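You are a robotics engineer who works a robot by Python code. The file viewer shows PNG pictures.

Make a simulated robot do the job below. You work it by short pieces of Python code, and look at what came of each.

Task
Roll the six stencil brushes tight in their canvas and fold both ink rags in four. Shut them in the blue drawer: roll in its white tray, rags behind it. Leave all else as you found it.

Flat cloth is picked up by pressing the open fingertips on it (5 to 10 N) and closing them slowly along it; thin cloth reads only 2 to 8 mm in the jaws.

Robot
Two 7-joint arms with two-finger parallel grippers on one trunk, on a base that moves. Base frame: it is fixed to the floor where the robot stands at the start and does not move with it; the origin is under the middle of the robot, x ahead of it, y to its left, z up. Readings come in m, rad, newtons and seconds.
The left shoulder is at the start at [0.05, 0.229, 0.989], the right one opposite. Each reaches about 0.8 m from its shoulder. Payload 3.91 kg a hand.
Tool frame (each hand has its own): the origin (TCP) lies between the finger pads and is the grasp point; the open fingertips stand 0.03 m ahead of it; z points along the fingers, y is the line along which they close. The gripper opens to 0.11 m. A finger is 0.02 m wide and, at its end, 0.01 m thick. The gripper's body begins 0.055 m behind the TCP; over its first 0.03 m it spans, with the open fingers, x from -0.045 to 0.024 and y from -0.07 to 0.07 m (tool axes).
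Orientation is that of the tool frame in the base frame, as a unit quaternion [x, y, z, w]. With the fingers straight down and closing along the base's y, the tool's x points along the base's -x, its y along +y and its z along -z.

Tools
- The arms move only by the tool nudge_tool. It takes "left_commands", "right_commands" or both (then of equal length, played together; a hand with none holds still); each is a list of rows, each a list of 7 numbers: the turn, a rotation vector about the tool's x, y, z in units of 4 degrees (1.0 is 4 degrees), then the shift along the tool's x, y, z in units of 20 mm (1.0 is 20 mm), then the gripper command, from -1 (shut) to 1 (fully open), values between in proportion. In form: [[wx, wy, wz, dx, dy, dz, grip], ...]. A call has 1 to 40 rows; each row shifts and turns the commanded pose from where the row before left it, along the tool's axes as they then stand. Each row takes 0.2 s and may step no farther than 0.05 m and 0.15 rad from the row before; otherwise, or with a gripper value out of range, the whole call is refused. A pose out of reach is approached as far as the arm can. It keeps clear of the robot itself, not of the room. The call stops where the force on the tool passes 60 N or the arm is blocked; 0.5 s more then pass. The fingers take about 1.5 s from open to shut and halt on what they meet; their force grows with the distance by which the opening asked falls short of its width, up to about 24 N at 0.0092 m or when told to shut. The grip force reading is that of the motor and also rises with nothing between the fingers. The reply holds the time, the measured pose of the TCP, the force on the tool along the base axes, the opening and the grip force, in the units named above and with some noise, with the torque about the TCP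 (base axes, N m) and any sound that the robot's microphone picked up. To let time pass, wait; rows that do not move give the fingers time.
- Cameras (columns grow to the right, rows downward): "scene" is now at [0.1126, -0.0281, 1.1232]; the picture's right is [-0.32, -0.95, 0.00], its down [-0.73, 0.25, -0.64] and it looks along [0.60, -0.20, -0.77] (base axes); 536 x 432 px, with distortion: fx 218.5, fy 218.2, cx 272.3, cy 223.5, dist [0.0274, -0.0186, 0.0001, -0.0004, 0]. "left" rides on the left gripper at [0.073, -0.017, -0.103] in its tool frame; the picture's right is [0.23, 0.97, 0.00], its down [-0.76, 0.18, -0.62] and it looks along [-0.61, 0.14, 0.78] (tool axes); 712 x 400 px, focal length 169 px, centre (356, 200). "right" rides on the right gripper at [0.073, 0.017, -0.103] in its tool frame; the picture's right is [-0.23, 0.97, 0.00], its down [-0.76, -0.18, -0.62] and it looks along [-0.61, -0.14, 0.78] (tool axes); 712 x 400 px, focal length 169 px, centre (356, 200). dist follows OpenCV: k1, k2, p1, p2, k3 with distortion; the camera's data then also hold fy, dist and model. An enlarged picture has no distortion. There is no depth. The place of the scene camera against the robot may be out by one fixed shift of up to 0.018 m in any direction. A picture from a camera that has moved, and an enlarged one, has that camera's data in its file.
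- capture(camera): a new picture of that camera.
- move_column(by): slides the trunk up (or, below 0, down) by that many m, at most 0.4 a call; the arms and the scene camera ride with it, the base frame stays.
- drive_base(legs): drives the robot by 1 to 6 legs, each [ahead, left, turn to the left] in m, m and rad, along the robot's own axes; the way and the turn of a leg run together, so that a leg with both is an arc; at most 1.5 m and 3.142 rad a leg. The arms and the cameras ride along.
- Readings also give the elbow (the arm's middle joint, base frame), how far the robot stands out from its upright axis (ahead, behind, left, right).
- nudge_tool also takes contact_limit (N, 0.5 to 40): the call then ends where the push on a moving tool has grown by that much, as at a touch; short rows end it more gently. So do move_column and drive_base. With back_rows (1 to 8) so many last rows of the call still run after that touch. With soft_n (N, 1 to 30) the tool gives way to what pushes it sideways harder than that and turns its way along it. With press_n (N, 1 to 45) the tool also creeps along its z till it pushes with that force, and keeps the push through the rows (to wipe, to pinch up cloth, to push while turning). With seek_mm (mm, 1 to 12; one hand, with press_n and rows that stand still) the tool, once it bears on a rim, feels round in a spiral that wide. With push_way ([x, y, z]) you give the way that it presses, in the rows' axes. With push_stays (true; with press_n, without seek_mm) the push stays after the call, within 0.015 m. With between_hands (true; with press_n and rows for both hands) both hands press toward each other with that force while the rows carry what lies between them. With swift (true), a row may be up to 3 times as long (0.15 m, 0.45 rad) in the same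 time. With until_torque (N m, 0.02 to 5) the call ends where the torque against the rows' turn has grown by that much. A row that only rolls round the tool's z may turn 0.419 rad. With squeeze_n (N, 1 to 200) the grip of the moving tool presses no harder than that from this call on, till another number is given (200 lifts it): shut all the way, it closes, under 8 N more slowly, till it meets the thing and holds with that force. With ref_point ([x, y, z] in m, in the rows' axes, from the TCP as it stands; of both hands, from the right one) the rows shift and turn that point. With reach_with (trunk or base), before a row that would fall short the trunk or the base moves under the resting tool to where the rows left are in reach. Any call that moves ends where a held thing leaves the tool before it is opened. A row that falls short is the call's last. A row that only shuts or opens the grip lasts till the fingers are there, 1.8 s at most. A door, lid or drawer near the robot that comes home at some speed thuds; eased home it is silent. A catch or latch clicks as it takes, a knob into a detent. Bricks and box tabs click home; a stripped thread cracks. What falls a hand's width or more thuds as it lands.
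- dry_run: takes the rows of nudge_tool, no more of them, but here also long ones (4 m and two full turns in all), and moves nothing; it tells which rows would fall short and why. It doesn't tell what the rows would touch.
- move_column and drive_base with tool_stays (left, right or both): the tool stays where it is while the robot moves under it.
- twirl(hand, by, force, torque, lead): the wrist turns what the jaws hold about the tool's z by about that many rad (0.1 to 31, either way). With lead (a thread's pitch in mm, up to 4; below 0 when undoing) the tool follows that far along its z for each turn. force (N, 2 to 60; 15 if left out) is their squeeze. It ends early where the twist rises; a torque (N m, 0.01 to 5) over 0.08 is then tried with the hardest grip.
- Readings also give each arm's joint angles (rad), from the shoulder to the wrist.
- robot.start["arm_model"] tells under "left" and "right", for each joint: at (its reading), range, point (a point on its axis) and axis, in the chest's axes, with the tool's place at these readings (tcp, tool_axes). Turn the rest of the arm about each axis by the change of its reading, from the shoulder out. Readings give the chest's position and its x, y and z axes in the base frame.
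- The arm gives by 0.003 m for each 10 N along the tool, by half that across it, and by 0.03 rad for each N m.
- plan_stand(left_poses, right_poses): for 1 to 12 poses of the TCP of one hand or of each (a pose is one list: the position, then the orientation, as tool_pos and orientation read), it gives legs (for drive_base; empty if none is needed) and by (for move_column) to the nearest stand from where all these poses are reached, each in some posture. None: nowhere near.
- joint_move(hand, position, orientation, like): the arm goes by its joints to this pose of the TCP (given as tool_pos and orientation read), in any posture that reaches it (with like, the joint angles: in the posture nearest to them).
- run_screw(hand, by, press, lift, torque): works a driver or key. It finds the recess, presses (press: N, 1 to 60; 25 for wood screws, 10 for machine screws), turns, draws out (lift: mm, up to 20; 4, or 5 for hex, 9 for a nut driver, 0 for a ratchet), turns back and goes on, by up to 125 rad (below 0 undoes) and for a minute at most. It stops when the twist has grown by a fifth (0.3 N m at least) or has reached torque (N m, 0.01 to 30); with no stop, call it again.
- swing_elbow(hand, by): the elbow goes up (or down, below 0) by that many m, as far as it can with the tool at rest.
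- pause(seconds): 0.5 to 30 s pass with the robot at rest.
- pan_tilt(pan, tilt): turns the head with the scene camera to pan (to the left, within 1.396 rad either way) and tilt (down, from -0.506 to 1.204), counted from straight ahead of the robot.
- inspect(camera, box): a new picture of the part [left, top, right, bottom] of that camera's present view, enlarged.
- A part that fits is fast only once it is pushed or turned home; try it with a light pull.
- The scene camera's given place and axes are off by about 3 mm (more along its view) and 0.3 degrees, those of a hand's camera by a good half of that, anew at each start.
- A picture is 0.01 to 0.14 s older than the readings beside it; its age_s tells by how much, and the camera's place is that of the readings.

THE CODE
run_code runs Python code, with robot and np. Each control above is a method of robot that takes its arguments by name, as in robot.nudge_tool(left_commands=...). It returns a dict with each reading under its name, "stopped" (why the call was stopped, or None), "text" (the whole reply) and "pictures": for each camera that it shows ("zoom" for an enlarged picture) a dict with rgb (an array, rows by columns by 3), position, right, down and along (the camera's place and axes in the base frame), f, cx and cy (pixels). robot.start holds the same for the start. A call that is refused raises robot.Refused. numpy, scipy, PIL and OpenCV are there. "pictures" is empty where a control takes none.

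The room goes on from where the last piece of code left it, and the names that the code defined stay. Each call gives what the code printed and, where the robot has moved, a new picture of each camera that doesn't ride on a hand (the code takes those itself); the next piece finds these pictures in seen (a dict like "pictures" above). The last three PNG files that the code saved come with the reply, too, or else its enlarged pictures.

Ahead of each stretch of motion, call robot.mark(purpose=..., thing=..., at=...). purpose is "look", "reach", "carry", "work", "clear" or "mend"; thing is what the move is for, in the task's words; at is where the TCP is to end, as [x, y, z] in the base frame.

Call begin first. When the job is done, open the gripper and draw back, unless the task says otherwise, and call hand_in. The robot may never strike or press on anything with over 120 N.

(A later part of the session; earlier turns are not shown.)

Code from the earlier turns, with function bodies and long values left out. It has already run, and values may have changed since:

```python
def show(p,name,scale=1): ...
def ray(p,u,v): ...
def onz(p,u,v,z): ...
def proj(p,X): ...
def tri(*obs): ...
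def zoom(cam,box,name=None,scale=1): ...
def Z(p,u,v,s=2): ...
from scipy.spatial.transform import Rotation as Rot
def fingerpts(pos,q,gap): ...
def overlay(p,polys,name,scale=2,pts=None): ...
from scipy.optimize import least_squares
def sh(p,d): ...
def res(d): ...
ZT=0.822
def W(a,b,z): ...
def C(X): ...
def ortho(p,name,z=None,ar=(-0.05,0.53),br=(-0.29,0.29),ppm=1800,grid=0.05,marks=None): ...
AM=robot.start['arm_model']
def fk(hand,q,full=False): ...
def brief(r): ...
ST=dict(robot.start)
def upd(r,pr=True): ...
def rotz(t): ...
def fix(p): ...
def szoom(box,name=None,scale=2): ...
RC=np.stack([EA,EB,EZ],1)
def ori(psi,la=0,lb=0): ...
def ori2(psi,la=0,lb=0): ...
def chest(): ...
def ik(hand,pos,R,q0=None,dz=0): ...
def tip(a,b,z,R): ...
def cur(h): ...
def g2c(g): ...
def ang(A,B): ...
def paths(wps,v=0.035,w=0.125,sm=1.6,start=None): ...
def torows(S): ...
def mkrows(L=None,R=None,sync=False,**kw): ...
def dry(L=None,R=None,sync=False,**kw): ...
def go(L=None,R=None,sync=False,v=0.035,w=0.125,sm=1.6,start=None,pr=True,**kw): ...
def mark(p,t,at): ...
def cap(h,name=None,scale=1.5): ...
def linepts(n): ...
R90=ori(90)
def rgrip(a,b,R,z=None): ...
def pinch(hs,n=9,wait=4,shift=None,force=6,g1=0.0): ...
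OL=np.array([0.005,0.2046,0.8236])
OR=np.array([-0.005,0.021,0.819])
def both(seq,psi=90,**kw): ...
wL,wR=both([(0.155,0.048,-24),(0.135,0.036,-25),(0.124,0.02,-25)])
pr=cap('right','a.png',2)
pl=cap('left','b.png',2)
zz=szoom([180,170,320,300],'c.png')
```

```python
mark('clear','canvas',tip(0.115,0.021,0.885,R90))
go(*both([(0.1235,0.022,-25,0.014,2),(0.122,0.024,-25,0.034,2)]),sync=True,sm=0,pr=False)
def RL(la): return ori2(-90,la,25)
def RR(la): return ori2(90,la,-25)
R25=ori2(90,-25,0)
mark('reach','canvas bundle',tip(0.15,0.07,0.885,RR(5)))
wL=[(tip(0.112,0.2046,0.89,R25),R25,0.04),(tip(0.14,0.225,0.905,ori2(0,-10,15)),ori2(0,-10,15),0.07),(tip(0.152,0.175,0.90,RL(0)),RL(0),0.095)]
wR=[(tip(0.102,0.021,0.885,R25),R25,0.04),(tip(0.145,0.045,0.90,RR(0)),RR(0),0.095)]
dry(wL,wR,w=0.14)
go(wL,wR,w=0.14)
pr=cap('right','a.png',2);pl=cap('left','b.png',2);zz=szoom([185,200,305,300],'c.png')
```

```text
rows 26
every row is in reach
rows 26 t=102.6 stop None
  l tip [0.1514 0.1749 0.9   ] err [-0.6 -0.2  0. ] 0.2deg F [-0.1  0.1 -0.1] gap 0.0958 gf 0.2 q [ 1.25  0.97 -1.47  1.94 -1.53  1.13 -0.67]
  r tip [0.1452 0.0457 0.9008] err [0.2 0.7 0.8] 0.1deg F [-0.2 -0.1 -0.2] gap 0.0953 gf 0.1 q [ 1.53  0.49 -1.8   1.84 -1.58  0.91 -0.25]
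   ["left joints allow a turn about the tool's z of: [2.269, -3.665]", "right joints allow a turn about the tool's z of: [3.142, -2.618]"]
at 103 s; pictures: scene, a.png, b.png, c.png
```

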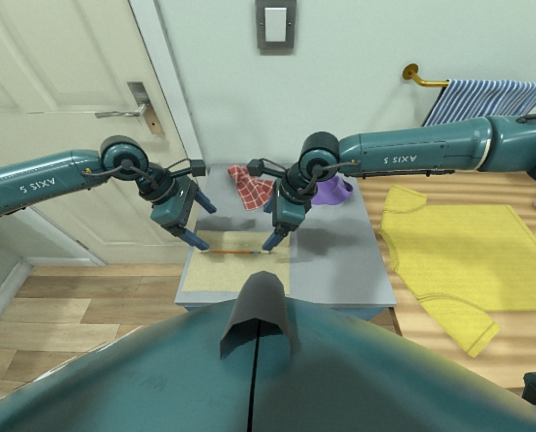

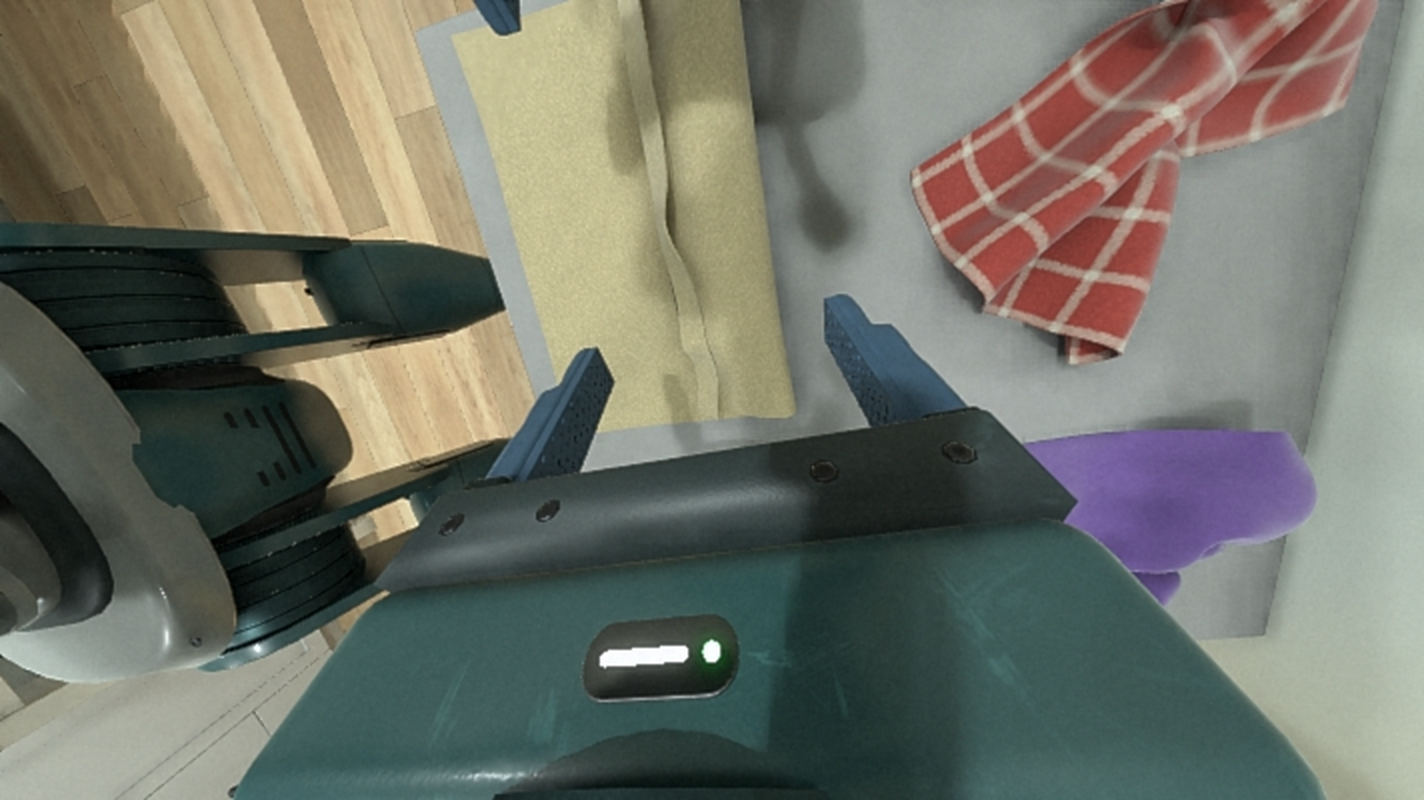

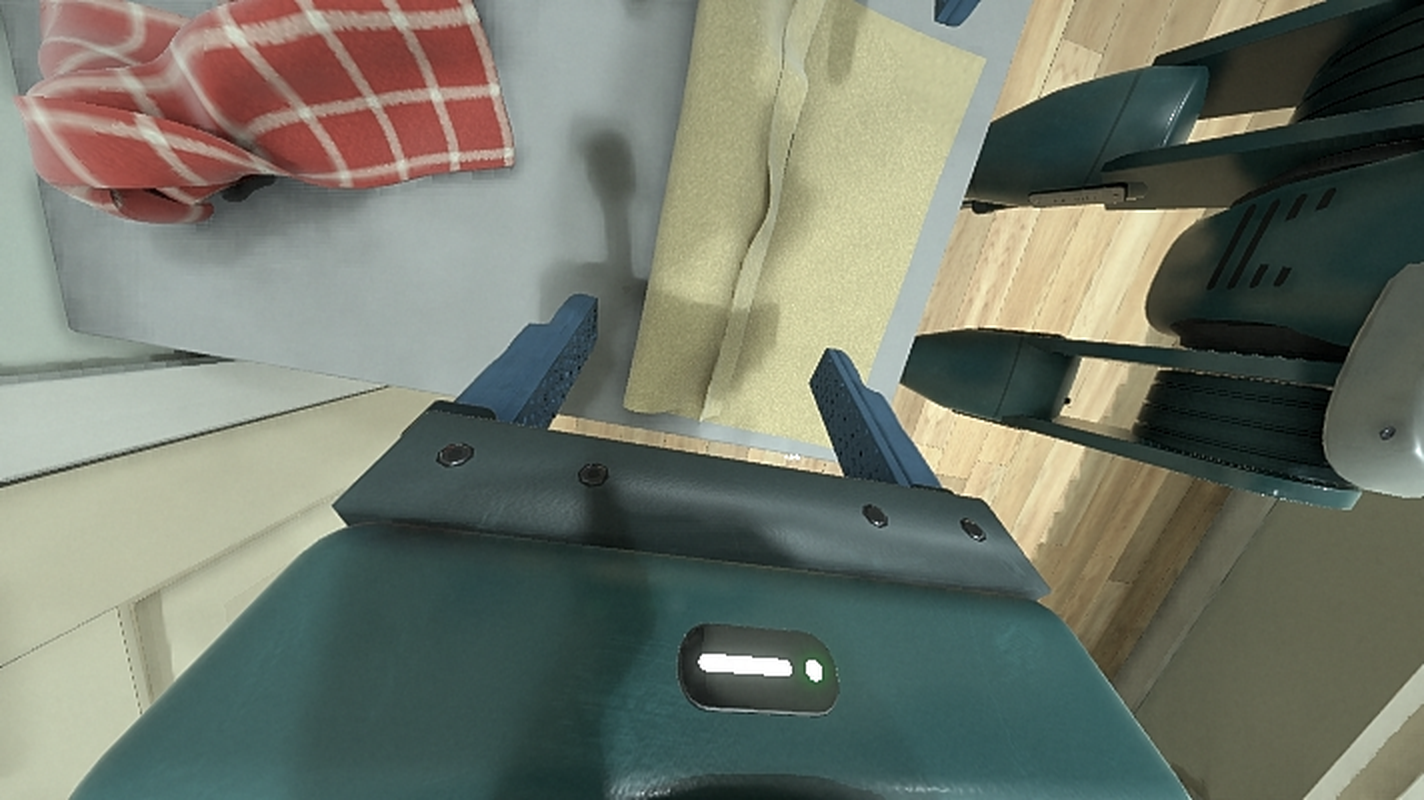

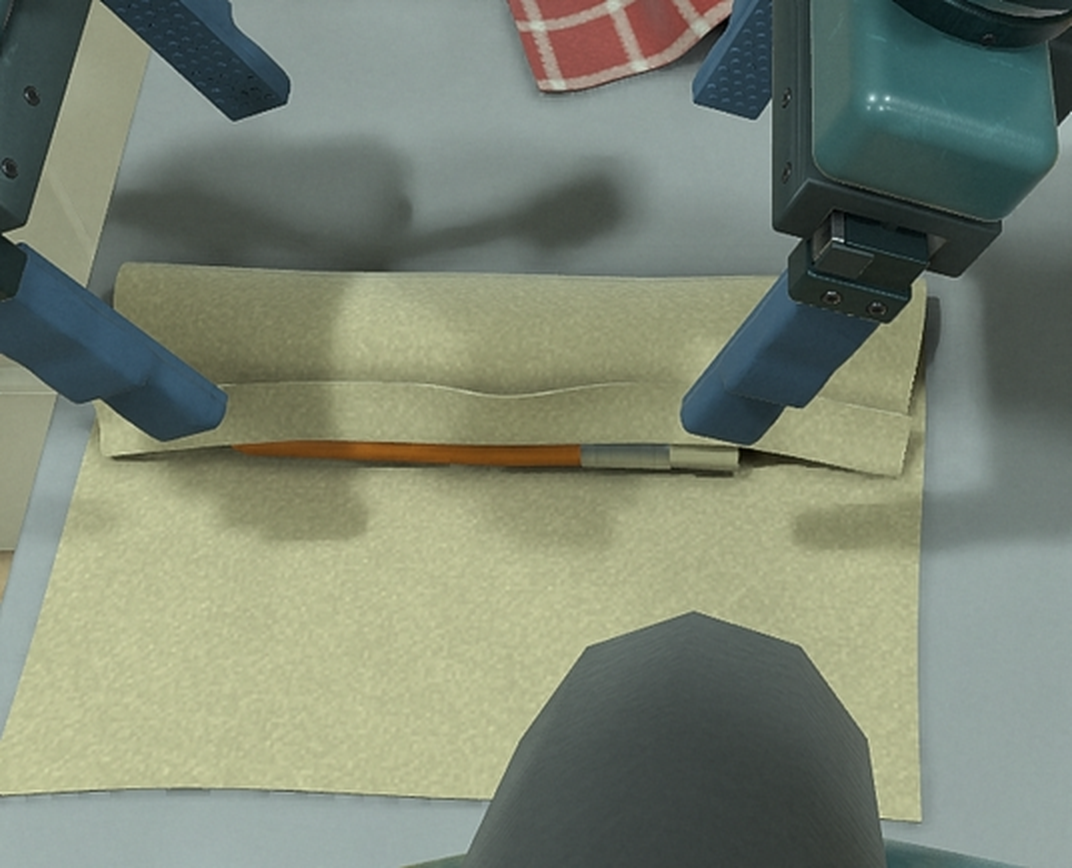

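```python
zl=zoom('left',[280,20,440,220],'a.png',1.5)
zr=zoom('right',[280,10,440,220],'b.png',1.5)
def lineheight(pa,pts_a,pb,pts_b):
    # pts_a on a curve in pa; polyline pts_b of the same curve in pb -> 3D points
    out=[];B=np.array([Z(pb,*x)[1:] for x in pts_b]);B=np.concatenate([np.linspace(B[i],B[i+1],60) for i in range(len(B)-1)])
    for x in pts_a:
        zs=np.arange(0.81,0.90,0.0005);P=np.array([onz(*Z(pa,*x),z) for z in zs]);uv=proj(pb,P)
        d=np.linalg.norm(uv[:,None]-B[None],axis=2).min(1);i=d.argmin();out.append(np.r_[C(P[i]),d[i]])
    return np.array(out)
print('hem top',lineheight(zz,[(300,382),(400,383),(505,396),(620,381)],pl,[(783,0),(783,60),(775,100),(768,150),(768,200),(755,240),(738,280),(720,350),(701,418)]))
print('crease',lineheight(zz,[(150,452),(300,442),(450,444),(600,446)],pl,[(822,0),(805,60),(806,90),(790,145),(778,205),(760,270),(740,350),(720,420)]))
print('rear',lineheight(zz,[(150,264),(300,268),(450,272),(600,276)],pl,[(700,0),(665,200),(625,405)]))
```

```text
hem top [[0.1391 0.1619 0.849  0.1762]
 [0.1373 0.1325 0.8515 0.1766]
 [0.1328 0.102  0.852  0.1108]
 [0.1381 0.0696 0.8515 0.1641]]
crease [[0.1262 0.2072 0.831  0.2376]
 [0.1257 0.162  0.838  0.1367]
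 [0.1245 0.1186 0.839  0.2139]
 [0.1239 0.0754 0.839  0.2519]]
rear [[0.1912 0.2194 0.8335 0.185 ]
 [0.1895 0.1724 0.834  0.4186]
 [0.1877 0.1257 0.8345 0.4358]
 [0.1873 0.0794 0.833  0.4231]]
at 103 s; pictures: a.png, b.png
```

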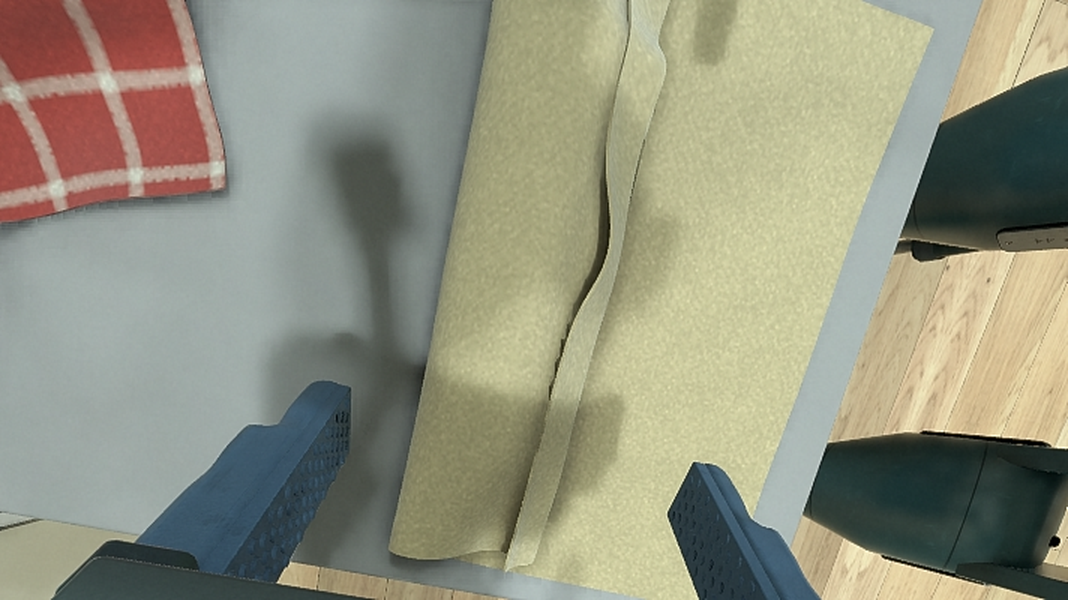

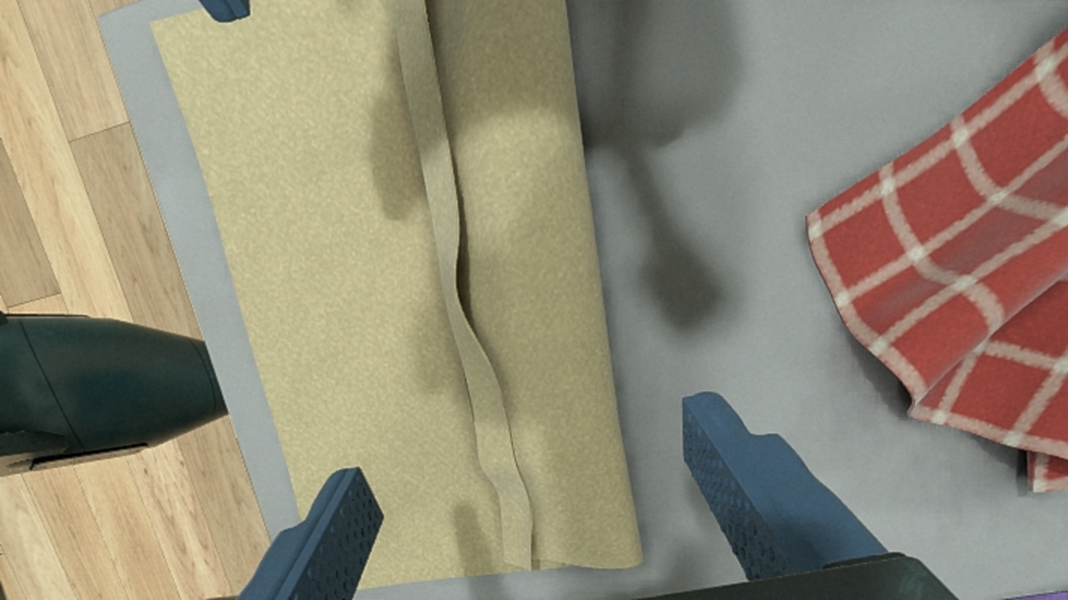

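```python
print('right view hem top',[C(onz(*Z(pr,u,v),0.849)) for u,v in[(648,100),(668,200),(680,255),(700,320)]])
print('right view hem top, stereo',lineheight(zz,[(400,383),(505,396),(620,381)],pr,[(638,0),(648,50),(660,110),(668,170),(667,215),(676,250),(695,290),(705,330),(717,380)]))
BL,BRr=0.157,0.063
def two(seq,oL=(0,0),oR=(-0.004,-0.003)):
    L=[];R=[]
    for x in seq:
        a,z,la=x[:3];g=x[3] if len(x)>3 else None;n=x[4] if len(x)>4 else None
        L.append((tip(a+oL[0],BL,z+oL[1],RL(la)),RL(la),g,n));R.append((tip(a+oR[0],BRr,z+oR[1],RR(la)),RR(la),g,n))
    return L,R
mark('mend','canvas: hem stands up',tip(0.124,BRr,0.843,RR(-15)))
wL,wR=two([(0.128,0.862,-15,0.034,4)])
dry(wL,wR,sync=True)
go(wL,wR,sync=True)
pr=cap('right','a.png',2);pl=cap('left','b.png',2);zz=szoom([185,200,305,300],'c.png')
```

```text
right view hem top [array([0.1323, 0.172 , 0.849 ]), array([0.1314, 0.1246, 0.849 ]), array([0.1314, 0.0958, 0.849 ]), array([0.1348, 0.0585, 0.849 ])]
right view hem top, stereo [[0.1346 0.1315 0.856  0.0757]
 [0.1307 0.1014 0.8555 0.1398]
 [0.1366 0.0693 0.854  0.0829]]
rows 6
every row is in reach
rows 6 t=104.3 stop None
  l tip [0.1284 0.157  0.862 ] err [ 0.4  0.1 -0.1] 0.3deg F [-0.1  0.1 -0.4] gap 0.0336 gf 0.1 q [ 1.11  1.03 -1.54  2.16 -2.03  0.9  -0.44]
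  r tip [0.1234 0.0627 0.8589] err [-0.4 -0.3 -0.1] 0.4deg F [-0.2  0.   0.2] gap 0.0342 gf 0.0 q [ 1.44  0.44 -1.91  2.01 -2.19  0.87  0.17]
   ["left joints allow a turn about the tool's z of: [2.967, -4.363]", "right joints allow a turn about the tool's z of: [3.84, -4.189]"]
at 104 s; pictures: scene, a.png, b.png, c.png
```

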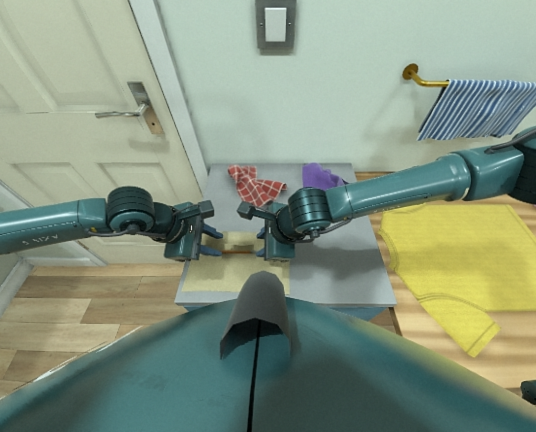

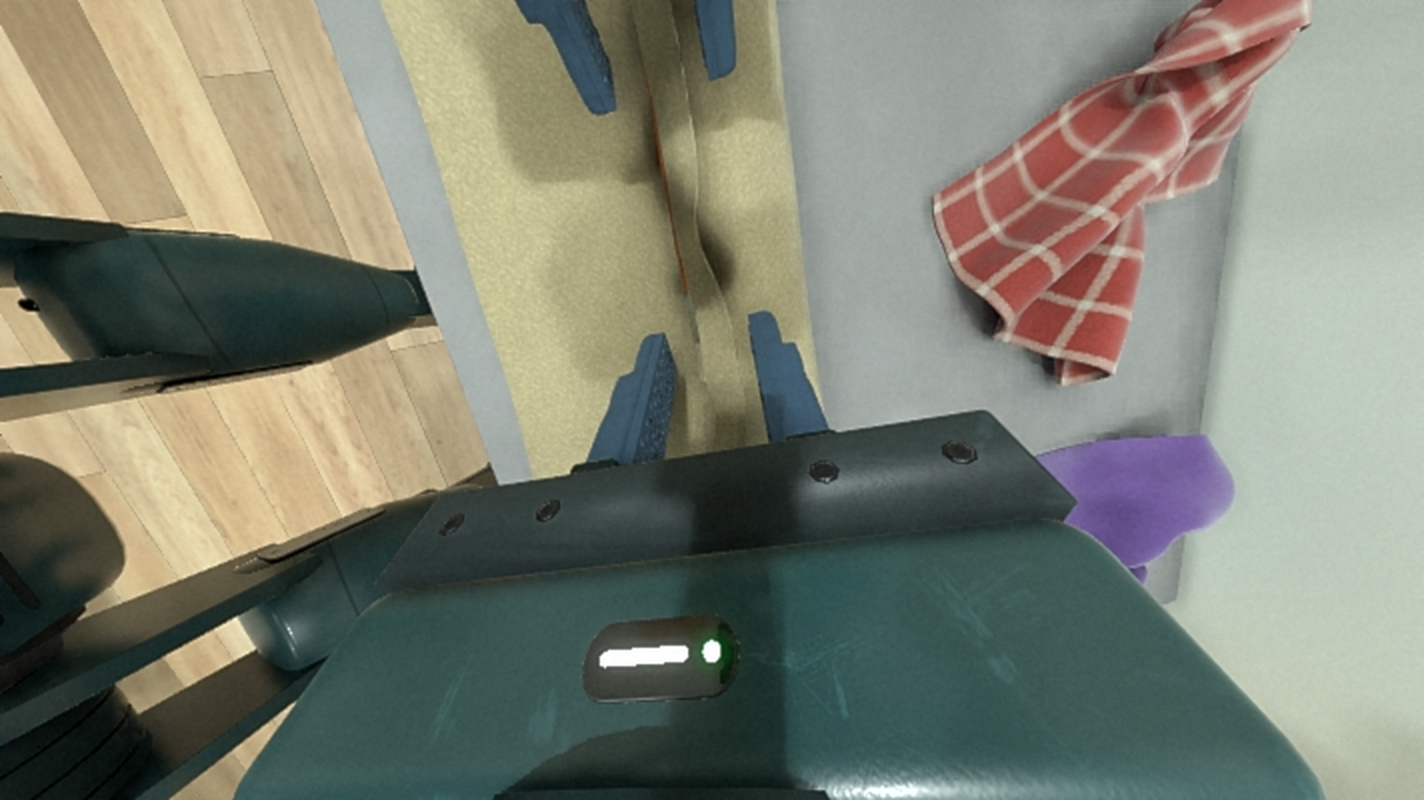

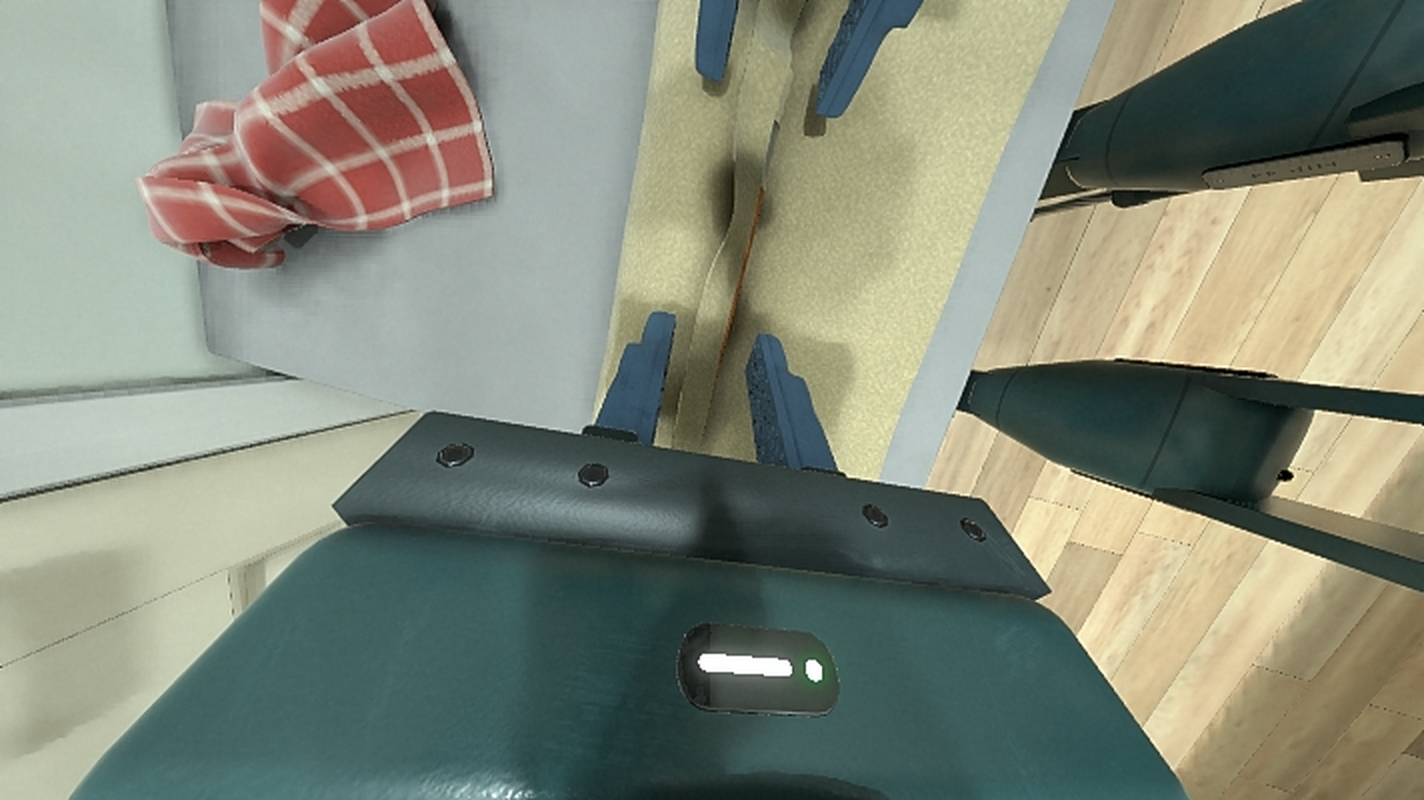

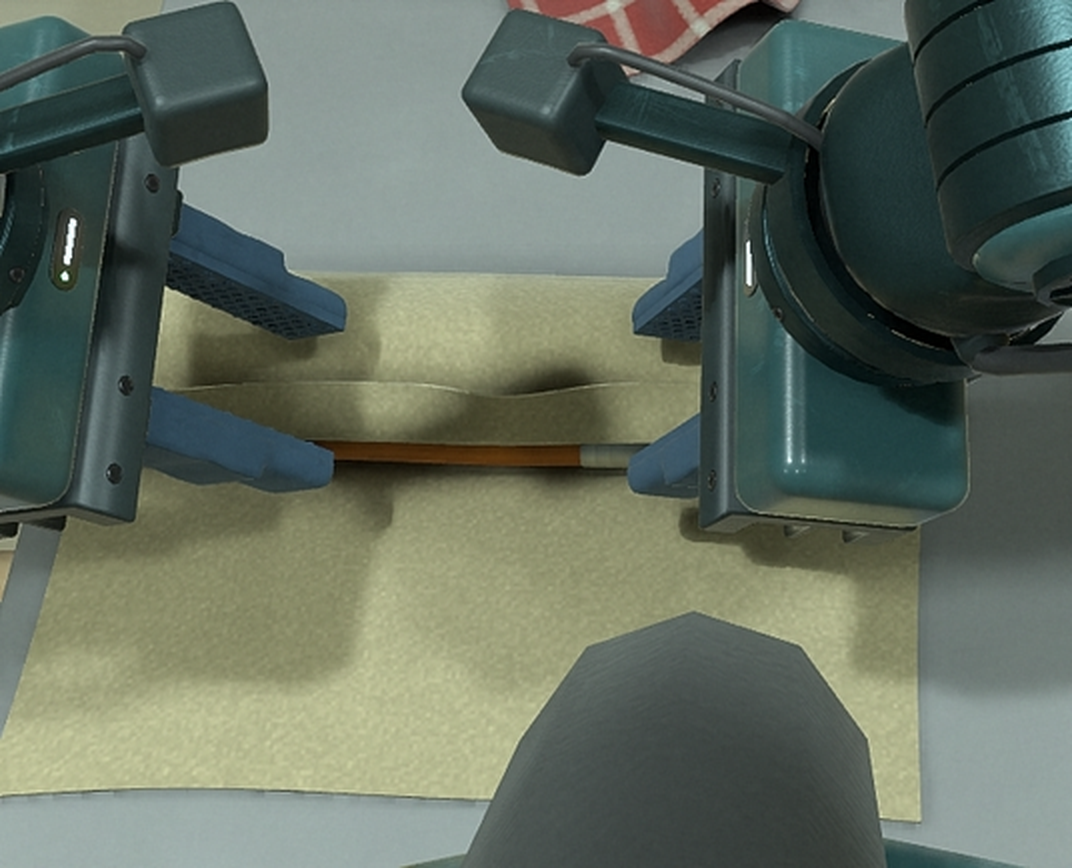

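```python
go(*two([(0.1285,0.8445,-15,0.034,4)]),sync=True,sm=1)
go(*two([(0.1278,0.8445,-15,0.012,5),(0.1265,0.8455,-15,0.0,3),(0.1265,0.8455,-15,0.0,2)]),sync=True,sm=0)
zr=zoom('right',[280,0,440,240],'a.png',1.5);zl=zoom('left',[280,0,440,240],'b.png',1.5);zz=szoom([185,200,305,300],'c.png')
```

```text
rows 5 t=105.6 stop None
  l tip [0.1286 0.157  0.8453] err [-0.  -0.2  0.8] 0.4deg F [-0.2  0.2  0.2] gap 0.0336 gf 0.1 q [ 1.08  1.01 -1.55  2.14 -2.08  0.88 -0.44]
  r tip [0.125  0.0627 0.8413] err [ 0.4 -0.3 -0.3] 0.2deg F [-0.4  0.1  0.5] gap 0.0342 gf 0.0 q [ 1.4   0.44 -1.92  1.98 -2.25  0.85  0.17]
   ["left joints allow a turn about the tool's z of: [3.142, -4.363]", "right joints allow a turn about the tool's z of: [3.84, -4.189]"]
rows 10 t=108.6 stop None
  l tip [0.1263 0.1574 0.8456] err [-0.1  0.5  0. ] 0.3deg F [-0.  -0.2  0. ] gap 0.0021 gf 23.5 q [ 1.08  1.02 -1.55  2.14 -2.07  0.87 -0.45]
  r tip [0.123  0.0635 0.8429] err [0.4 0.5 0.3] 0.2deg F [ 0.  -0.1  0.3] gap 0.0017 gf 24.5 q [ 1.4   0.44 -1.92  1.99 -2.25  0.86  0.18]
   ["left joints allow a turn about the tool's z of: [3.142, -4.363]", "right joints allow a turn about the tool's z of: [3.84, -4.189]"]
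at 110 s; pictures: scene, a.png, b.png, c.png
```

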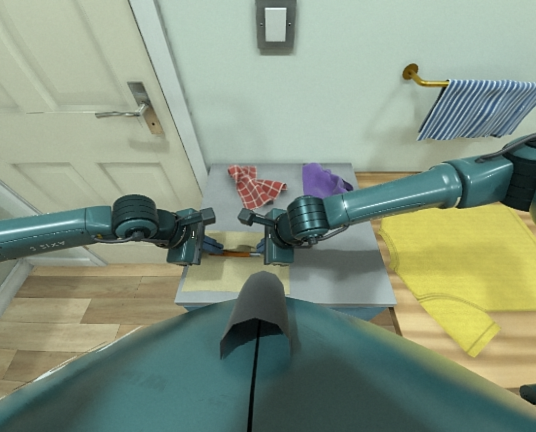

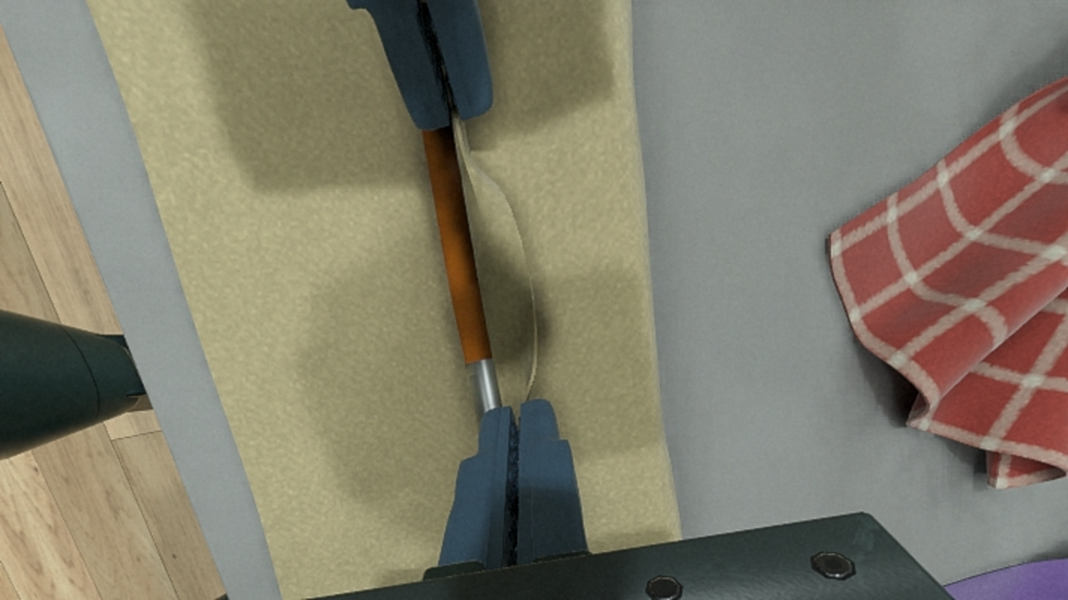

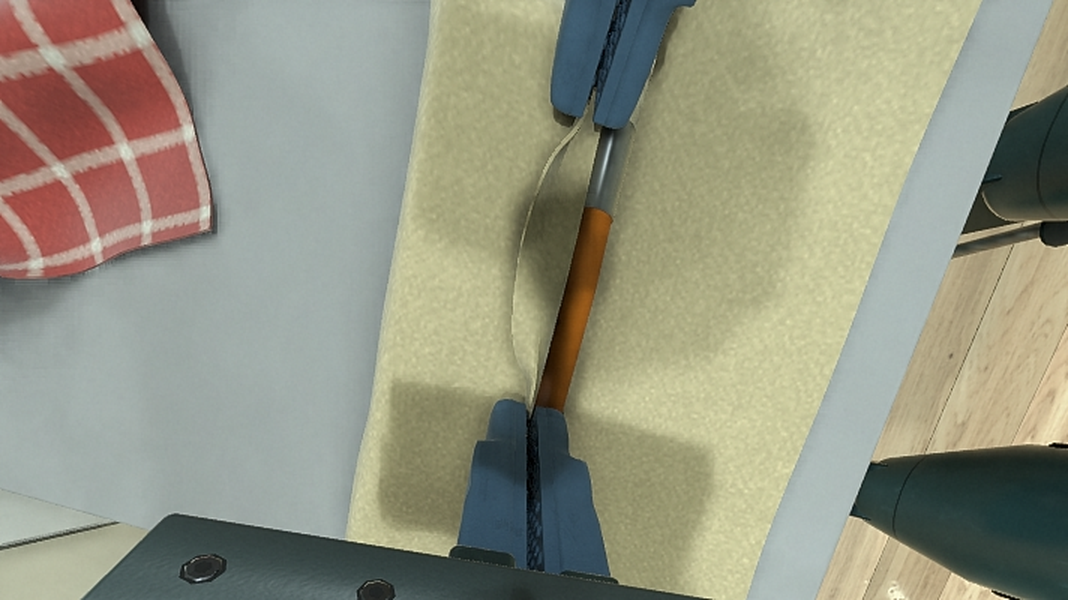

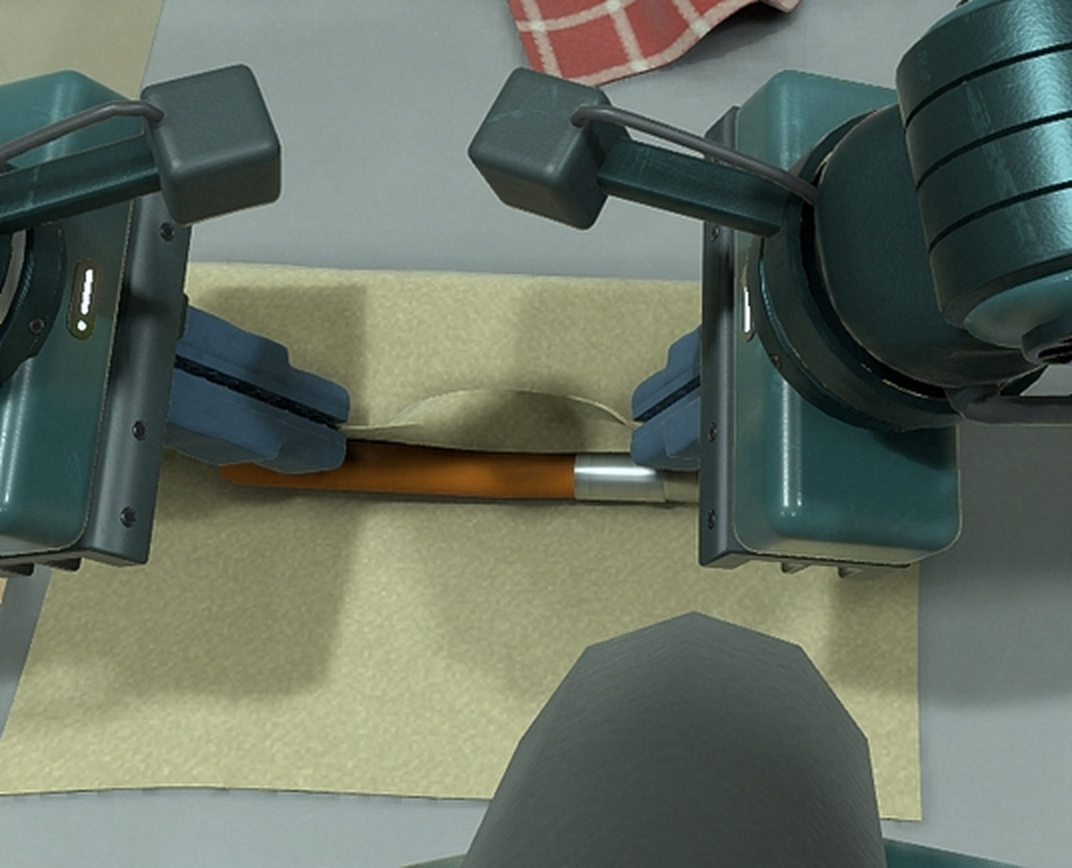

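```python
BL,BRr=0.160,0.061
mark('work','canvas: draw the hem over the front brush',tip(0.092,BRr,0.833,RR(-40)))
wL,wR=two([(0.118,0.848,-24,0,3),(0.104,0.844,-36,0,3),(0.096,0.836,-40,0,2)])
dry(wL,wR,sync=True,sm=1)
go(wL,wR,sync=True,sm=1)
pr=cap('right','a.png',2);pl=cap('left','b.png',2);zz=szoom([185,200,305,300],'c.png')
```

```text
rows 9
right hand would fall short: row 7, 8, 9 (row 7: joint 5 at its end (1 is at the shoulder); short by 0.007 m and 0.052 rad; another posture of the arm reaches the last pose; with reach_with the robot looks for a place from which the rows are in reach)
rows 9 t=111.6 stop None
  l tip [0.1012 0.1591 0.8434] err [ 6.4 -0.7  8.2] 2.9deg F [ 0.3 -0.7  3.4] gap 0.0021 gf 23.5 q [ 0.54  1.11 -1.27  2.35 -2.86  0.81 -0.25]
  r tip [0.1012 0.0613 0.8442] err [11.3  0.2 12.8] 5.8deg F [-1.   0.1  4.6] gap 0.0015 gf 24.4 q [ 1.26  0.43 -1.97  2.17 -2.87  1.13  0.44]
   ['right hand out of reach, approached as far as the arm can: row 7 (row 7: joint 5 at its end (1 is at the shoulder); short by 0.007 m and 0.052 rad)', "left joints allow a turn about the tool's z of: [2.793, -4.712]", "right joints allow a turn about the tool's z of: [2.793, -3.665]"]
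at 112 s; pictures: scene, a.png, b.png, c.png
```

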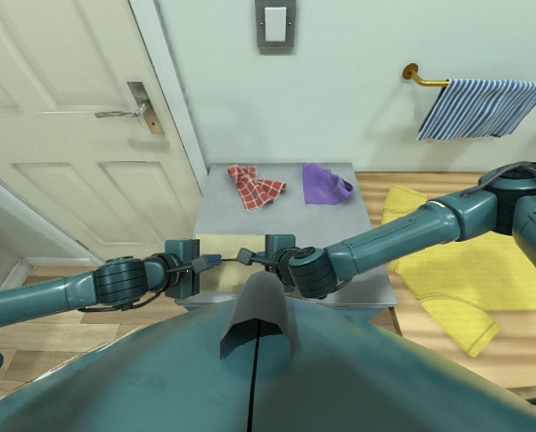

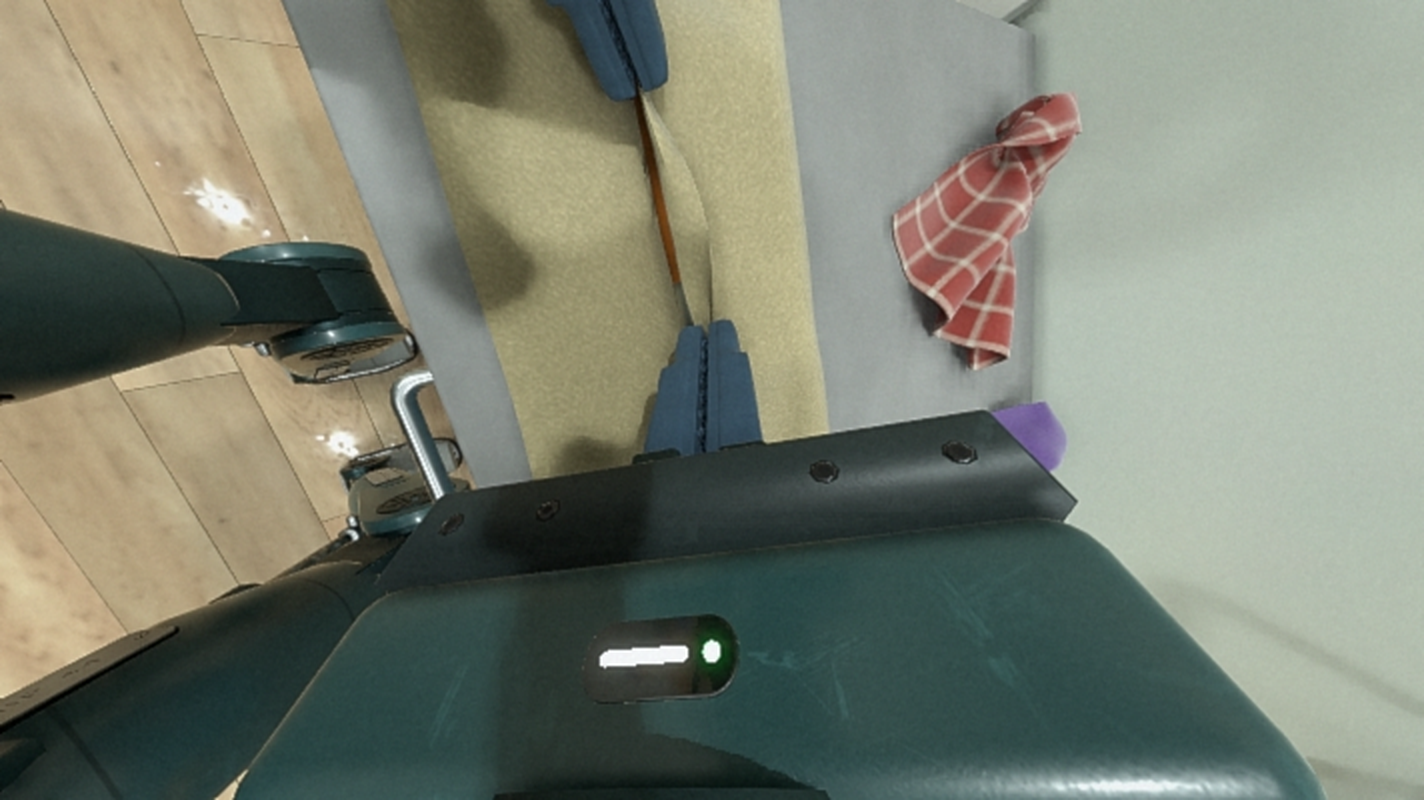

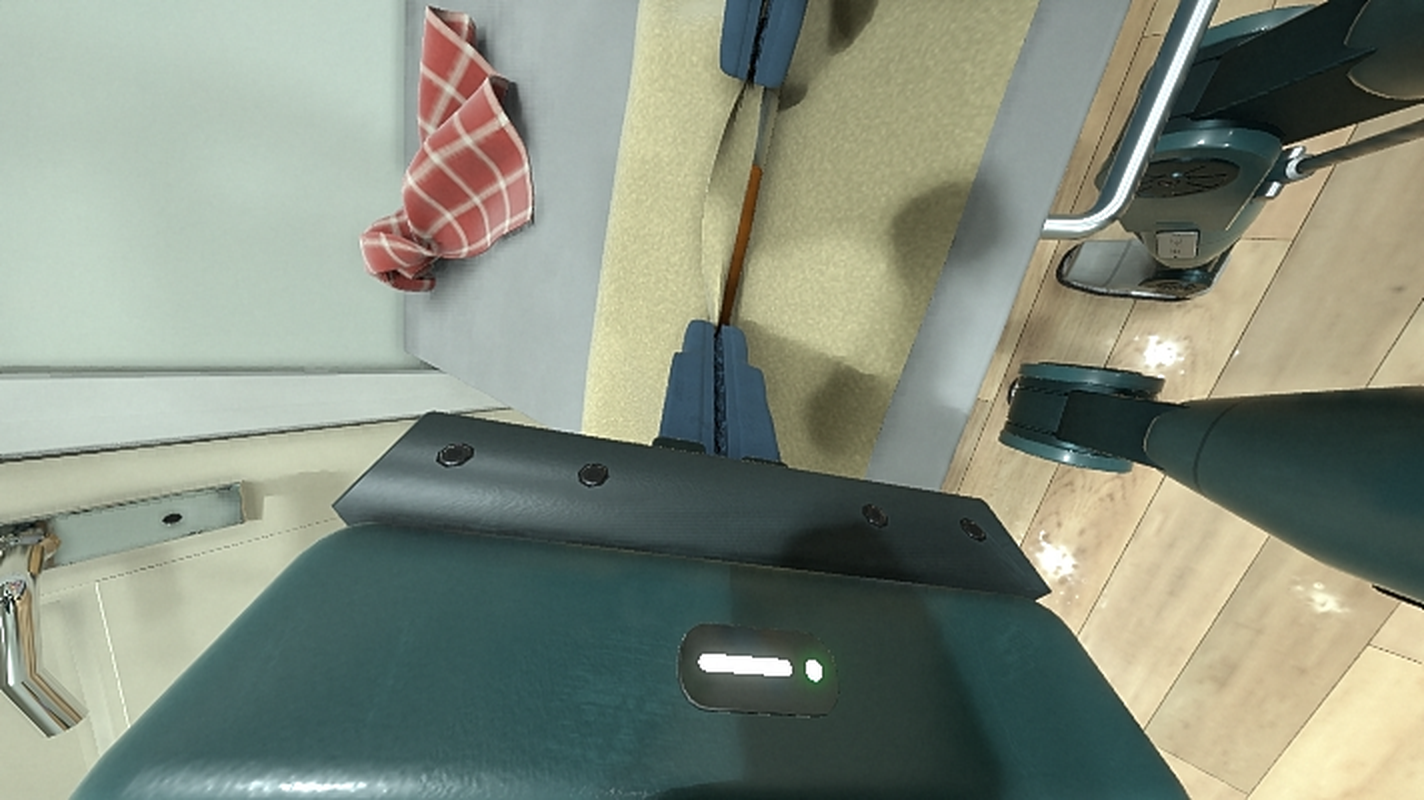

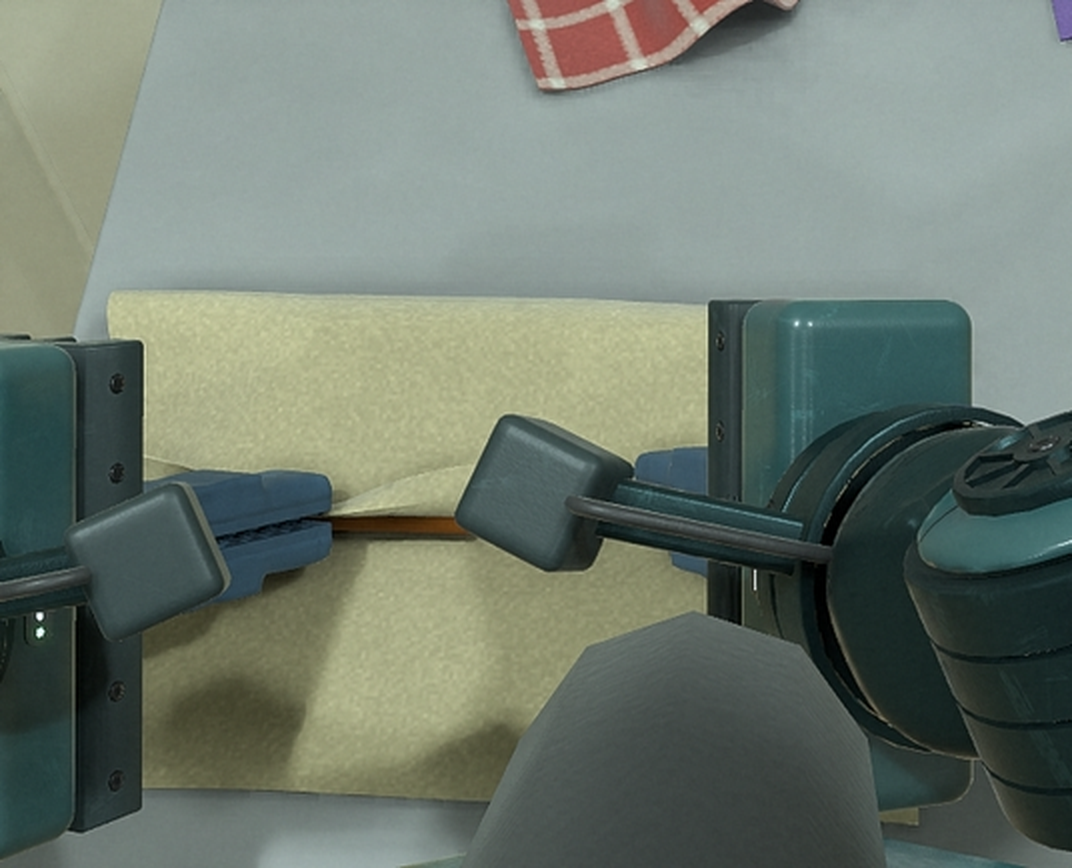

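```python
print(C(ST['left_elbow']),C(ST['right_elbow']),C(ST['chest position']))
def ik_sw(hand,pos,R,cpos,ez,q0):
    """IK with chest at cpos (cabinet coords, square), elbow height ez (absolute)"""
    cp=W(*cpos);p=RC.T@(pos-cp);Rr=RC.T@R;lo,hi=np.array(AM[hand]['range']).T
    def f(q):
        t,Rt,P,_=fk(hand,q,True);return np.r_[(t-p)*10,Rot.from_matrix(Rt@Rr.T).as_rotvec(),0.3*(P[3][2]+cp[2]-ez),0.001*(q-q0)]
    o=least_squares(f,np.clip(q0,lo+.03,hi-.03),bounds=(lo+.02,hi-.02));P=fk(hand,o.x,True)[2]
    return o.x,np.linalg.norm(o.fun[:6]),P[3]+np.array(cpos)
for cpos in[(-0.268,0.028,1.187),(-0.36,0.10,1.187),(-0.36,0.10,1.09)]:
  for dz in(-0.03,-0.15):
    print(cpos,dz)
    for h,f,b in(('left',RL,0.157),('right',RR,0.063)):
        q=np.array(ST[h+'_joint angles']);s=''
        for la in(-55,-35,-10,20):
            q,e,el=ik_sw(h,tip(0.15,b,0.838,f(la)),f(la),cpos,cpos[2]+dz,q);s+=' | %d: q2=%.1f q5=%.2f q6=%.2f q7=%.1f e=%.2f'%(la,q[1],q[4],q[5],q[6],e)
        print('  ',h[0],s)
```

```text
[-0.1311  0.5268  1.0591] [ 0.0591 -0.3121  1.092 ] [-0.2653  0.0283  1.1884]
(-0.268, 0.028, 1.187) -0.03
   l  | -55: q2=0.6 q5=-2.84 q6=0.70 q7=-1.1 e=0.01 | -35: q2=1.0 q5=-2.84 q6=0.65 q7=0.1 e=0.00 | -10: q2=0.9 q5=-1.79 q6=0.70 q7=-0.5 e=0.00 | 20: q2=0.7 q5=-1.01 q6=1.07 q7=-0.9 e=0.00
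   r  | -55: q2=-0.2 q5=-2.84 q6=1.24 q7=1.2 e=0.17 | -35: q2=0.3 q5=-2.81 q6=0.91 q7=0.6 e=0.00 | -10: q2=0.4 q5=-1.95 q6=0.72 q7=-0.0 e=0.00 | 20: q2=0.3 q5=-0.94 q6=0.93 q7=-0.7 e=0.00
(-0.268, 0.028, 1.187) -0.15
   l  | -55: q2=0.6 q5=-2.84 q6=0.71 q7=-1.2 e=0.00 | -35: q2=1.0 q5=-2.61 q6=0.84 q7=-0.5 e=0.00 | -10: q2=0.9 q5=-1.98 q6=1.14 q7=-0.7 e=0.00 | 20: q2=0.7 q5=-1.53 q6=1.51 q7=-0.8 e=0.00
   r  | -55: q2=-0.2 q5=-2.84 q6=1.24 q7=1.2 e=0.17 | -35: q2=0.5 q5=-2.80 q6=1.07 q7=0.1 e=0.00 | -10: q2=0.4 q5=-2.14 q6=1.13 q7=-0.3 e=0.00 | 20: q2=0.3 q5=-1.57 q6=1.37 q7=-0.5 e=0.00
(-0.36, 0.1, 1.187) -0.03
   l  | -55: q2=-0.4 q5=-2.84 q6=1.01 q7=-2.1 e=0.01 | -35: q2=-0.1 q5=-2.84 q6=1.37 q7=-1.5 e=0.00 | -10: q2=0.6 q5=-1.53 q6=0.70 q7=-0.6 e=0.00 | 20: q2=0.3 q5=-0.70 q6=1.17 q7=-1.1 e=0.00
   r  | -55: q2=-0.4 q5=-2.84 q6=0.97 q7=-2.1 e=0.04 | -35: q2=0.6 q5=-2.64 q6=0.60 q7=0.2 e=0.00 | -10: q2=0.5 q5=-1.55 q6=0.69 q7=-0.6 e=0.00 | 20: q2=0.2 q5=-0.68 q6=1.16 q7=-1.1 e=0.00
(-0.36, 0.1, 1.187) -0.15
   l  | -55: q2=-0.4 q5=-2.84 q6=1.01 q7=-2.1 e=0.01 | -35: q2=0.7 q5=-2.51 q6=0.84 q7=-0.4 e=0.00 | -10: q2=0.6 q5=-1.93 q6=1.15 q7=-0.7 e=0.00 | 20: q2=0.3 q5=-1.68 q6=1.62 q7=-0.9 e=0.00
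   r  | -55: q2=-0.4 q5=-2.84 q6=0.97 q7=-2.1 e=0.04 | -35: q2=0.6 q5=-2.53 q6=0.86 q7=-0.4 e=0.00 | -10: q2=0.5 q5=-1.95 q6=1.14 q7=-0.7 e=0.00 | 20: q2=0.2 q5=-1.70 q6=1.61 q7=-0.9 e=0.00
(-0.36, 0.1, 1.09) -0.03
   l  | -55: q2=0.8 q5=-2.84 q6=0.92 q7=-0.3 e=0.03 | -35: q2=0.7 q5=-2.28 q6=0.82 q7=-0.2 e=0.00 | -10: q2=0.6 q5=-1.58 q6=1.03 q7=-0.6 e=0.00 | 20: q2=0.4 q5=-1.06 q6=1.43 q7=-0.8 e=0.00
   r  | -55: q2=0.7 q5=-2.84 q6=0.95 q7=-0.3 e=0.04 | -35: q2=0.7 q5=-2.30 q6=0.84 q7=-0.1 e=0.00 | -10: q2=0.6 q5=-1.60 q6=1.03 q7=-0.6 e=0.00 | 20: q2=0.4 q5=-1.06 q6=1.42 q7=-0.8 e=0.00
(-0.36, 0.1, 1.09) -0.15
   l  | -55: q2=0.7 q5=-2.84 q6=0.97 q7=-0.5 e=0.01 | -35: q2=0.7 q5=-2.35 q6=1.14 q7=-0.5 e=0.00 | -10: q2=0.5 q5=-1.95 q6=1.48 q7=-0.7 e=0.00 | 20: q2=0.2 q5=-1.89 q6=1.93 q7=-0.8 e=0.00
   r  | -55: q2=0.6 q5=-2.84 q6=1.01 q7=-0.5 e=0.03 | -35: q2=0.6 q5=-2.38 q6=1.16 q7=-0.5 e=0.00 | -10: q2=0.5 q5=-1.98 q6=1.47 q7=-0.7 e=0.00 | 20: q2=0.1 q5=-1.92 q6=1.93 q7=-0.8 e=0.00
at 112 s; pictures: none, as the robot has not moved
```

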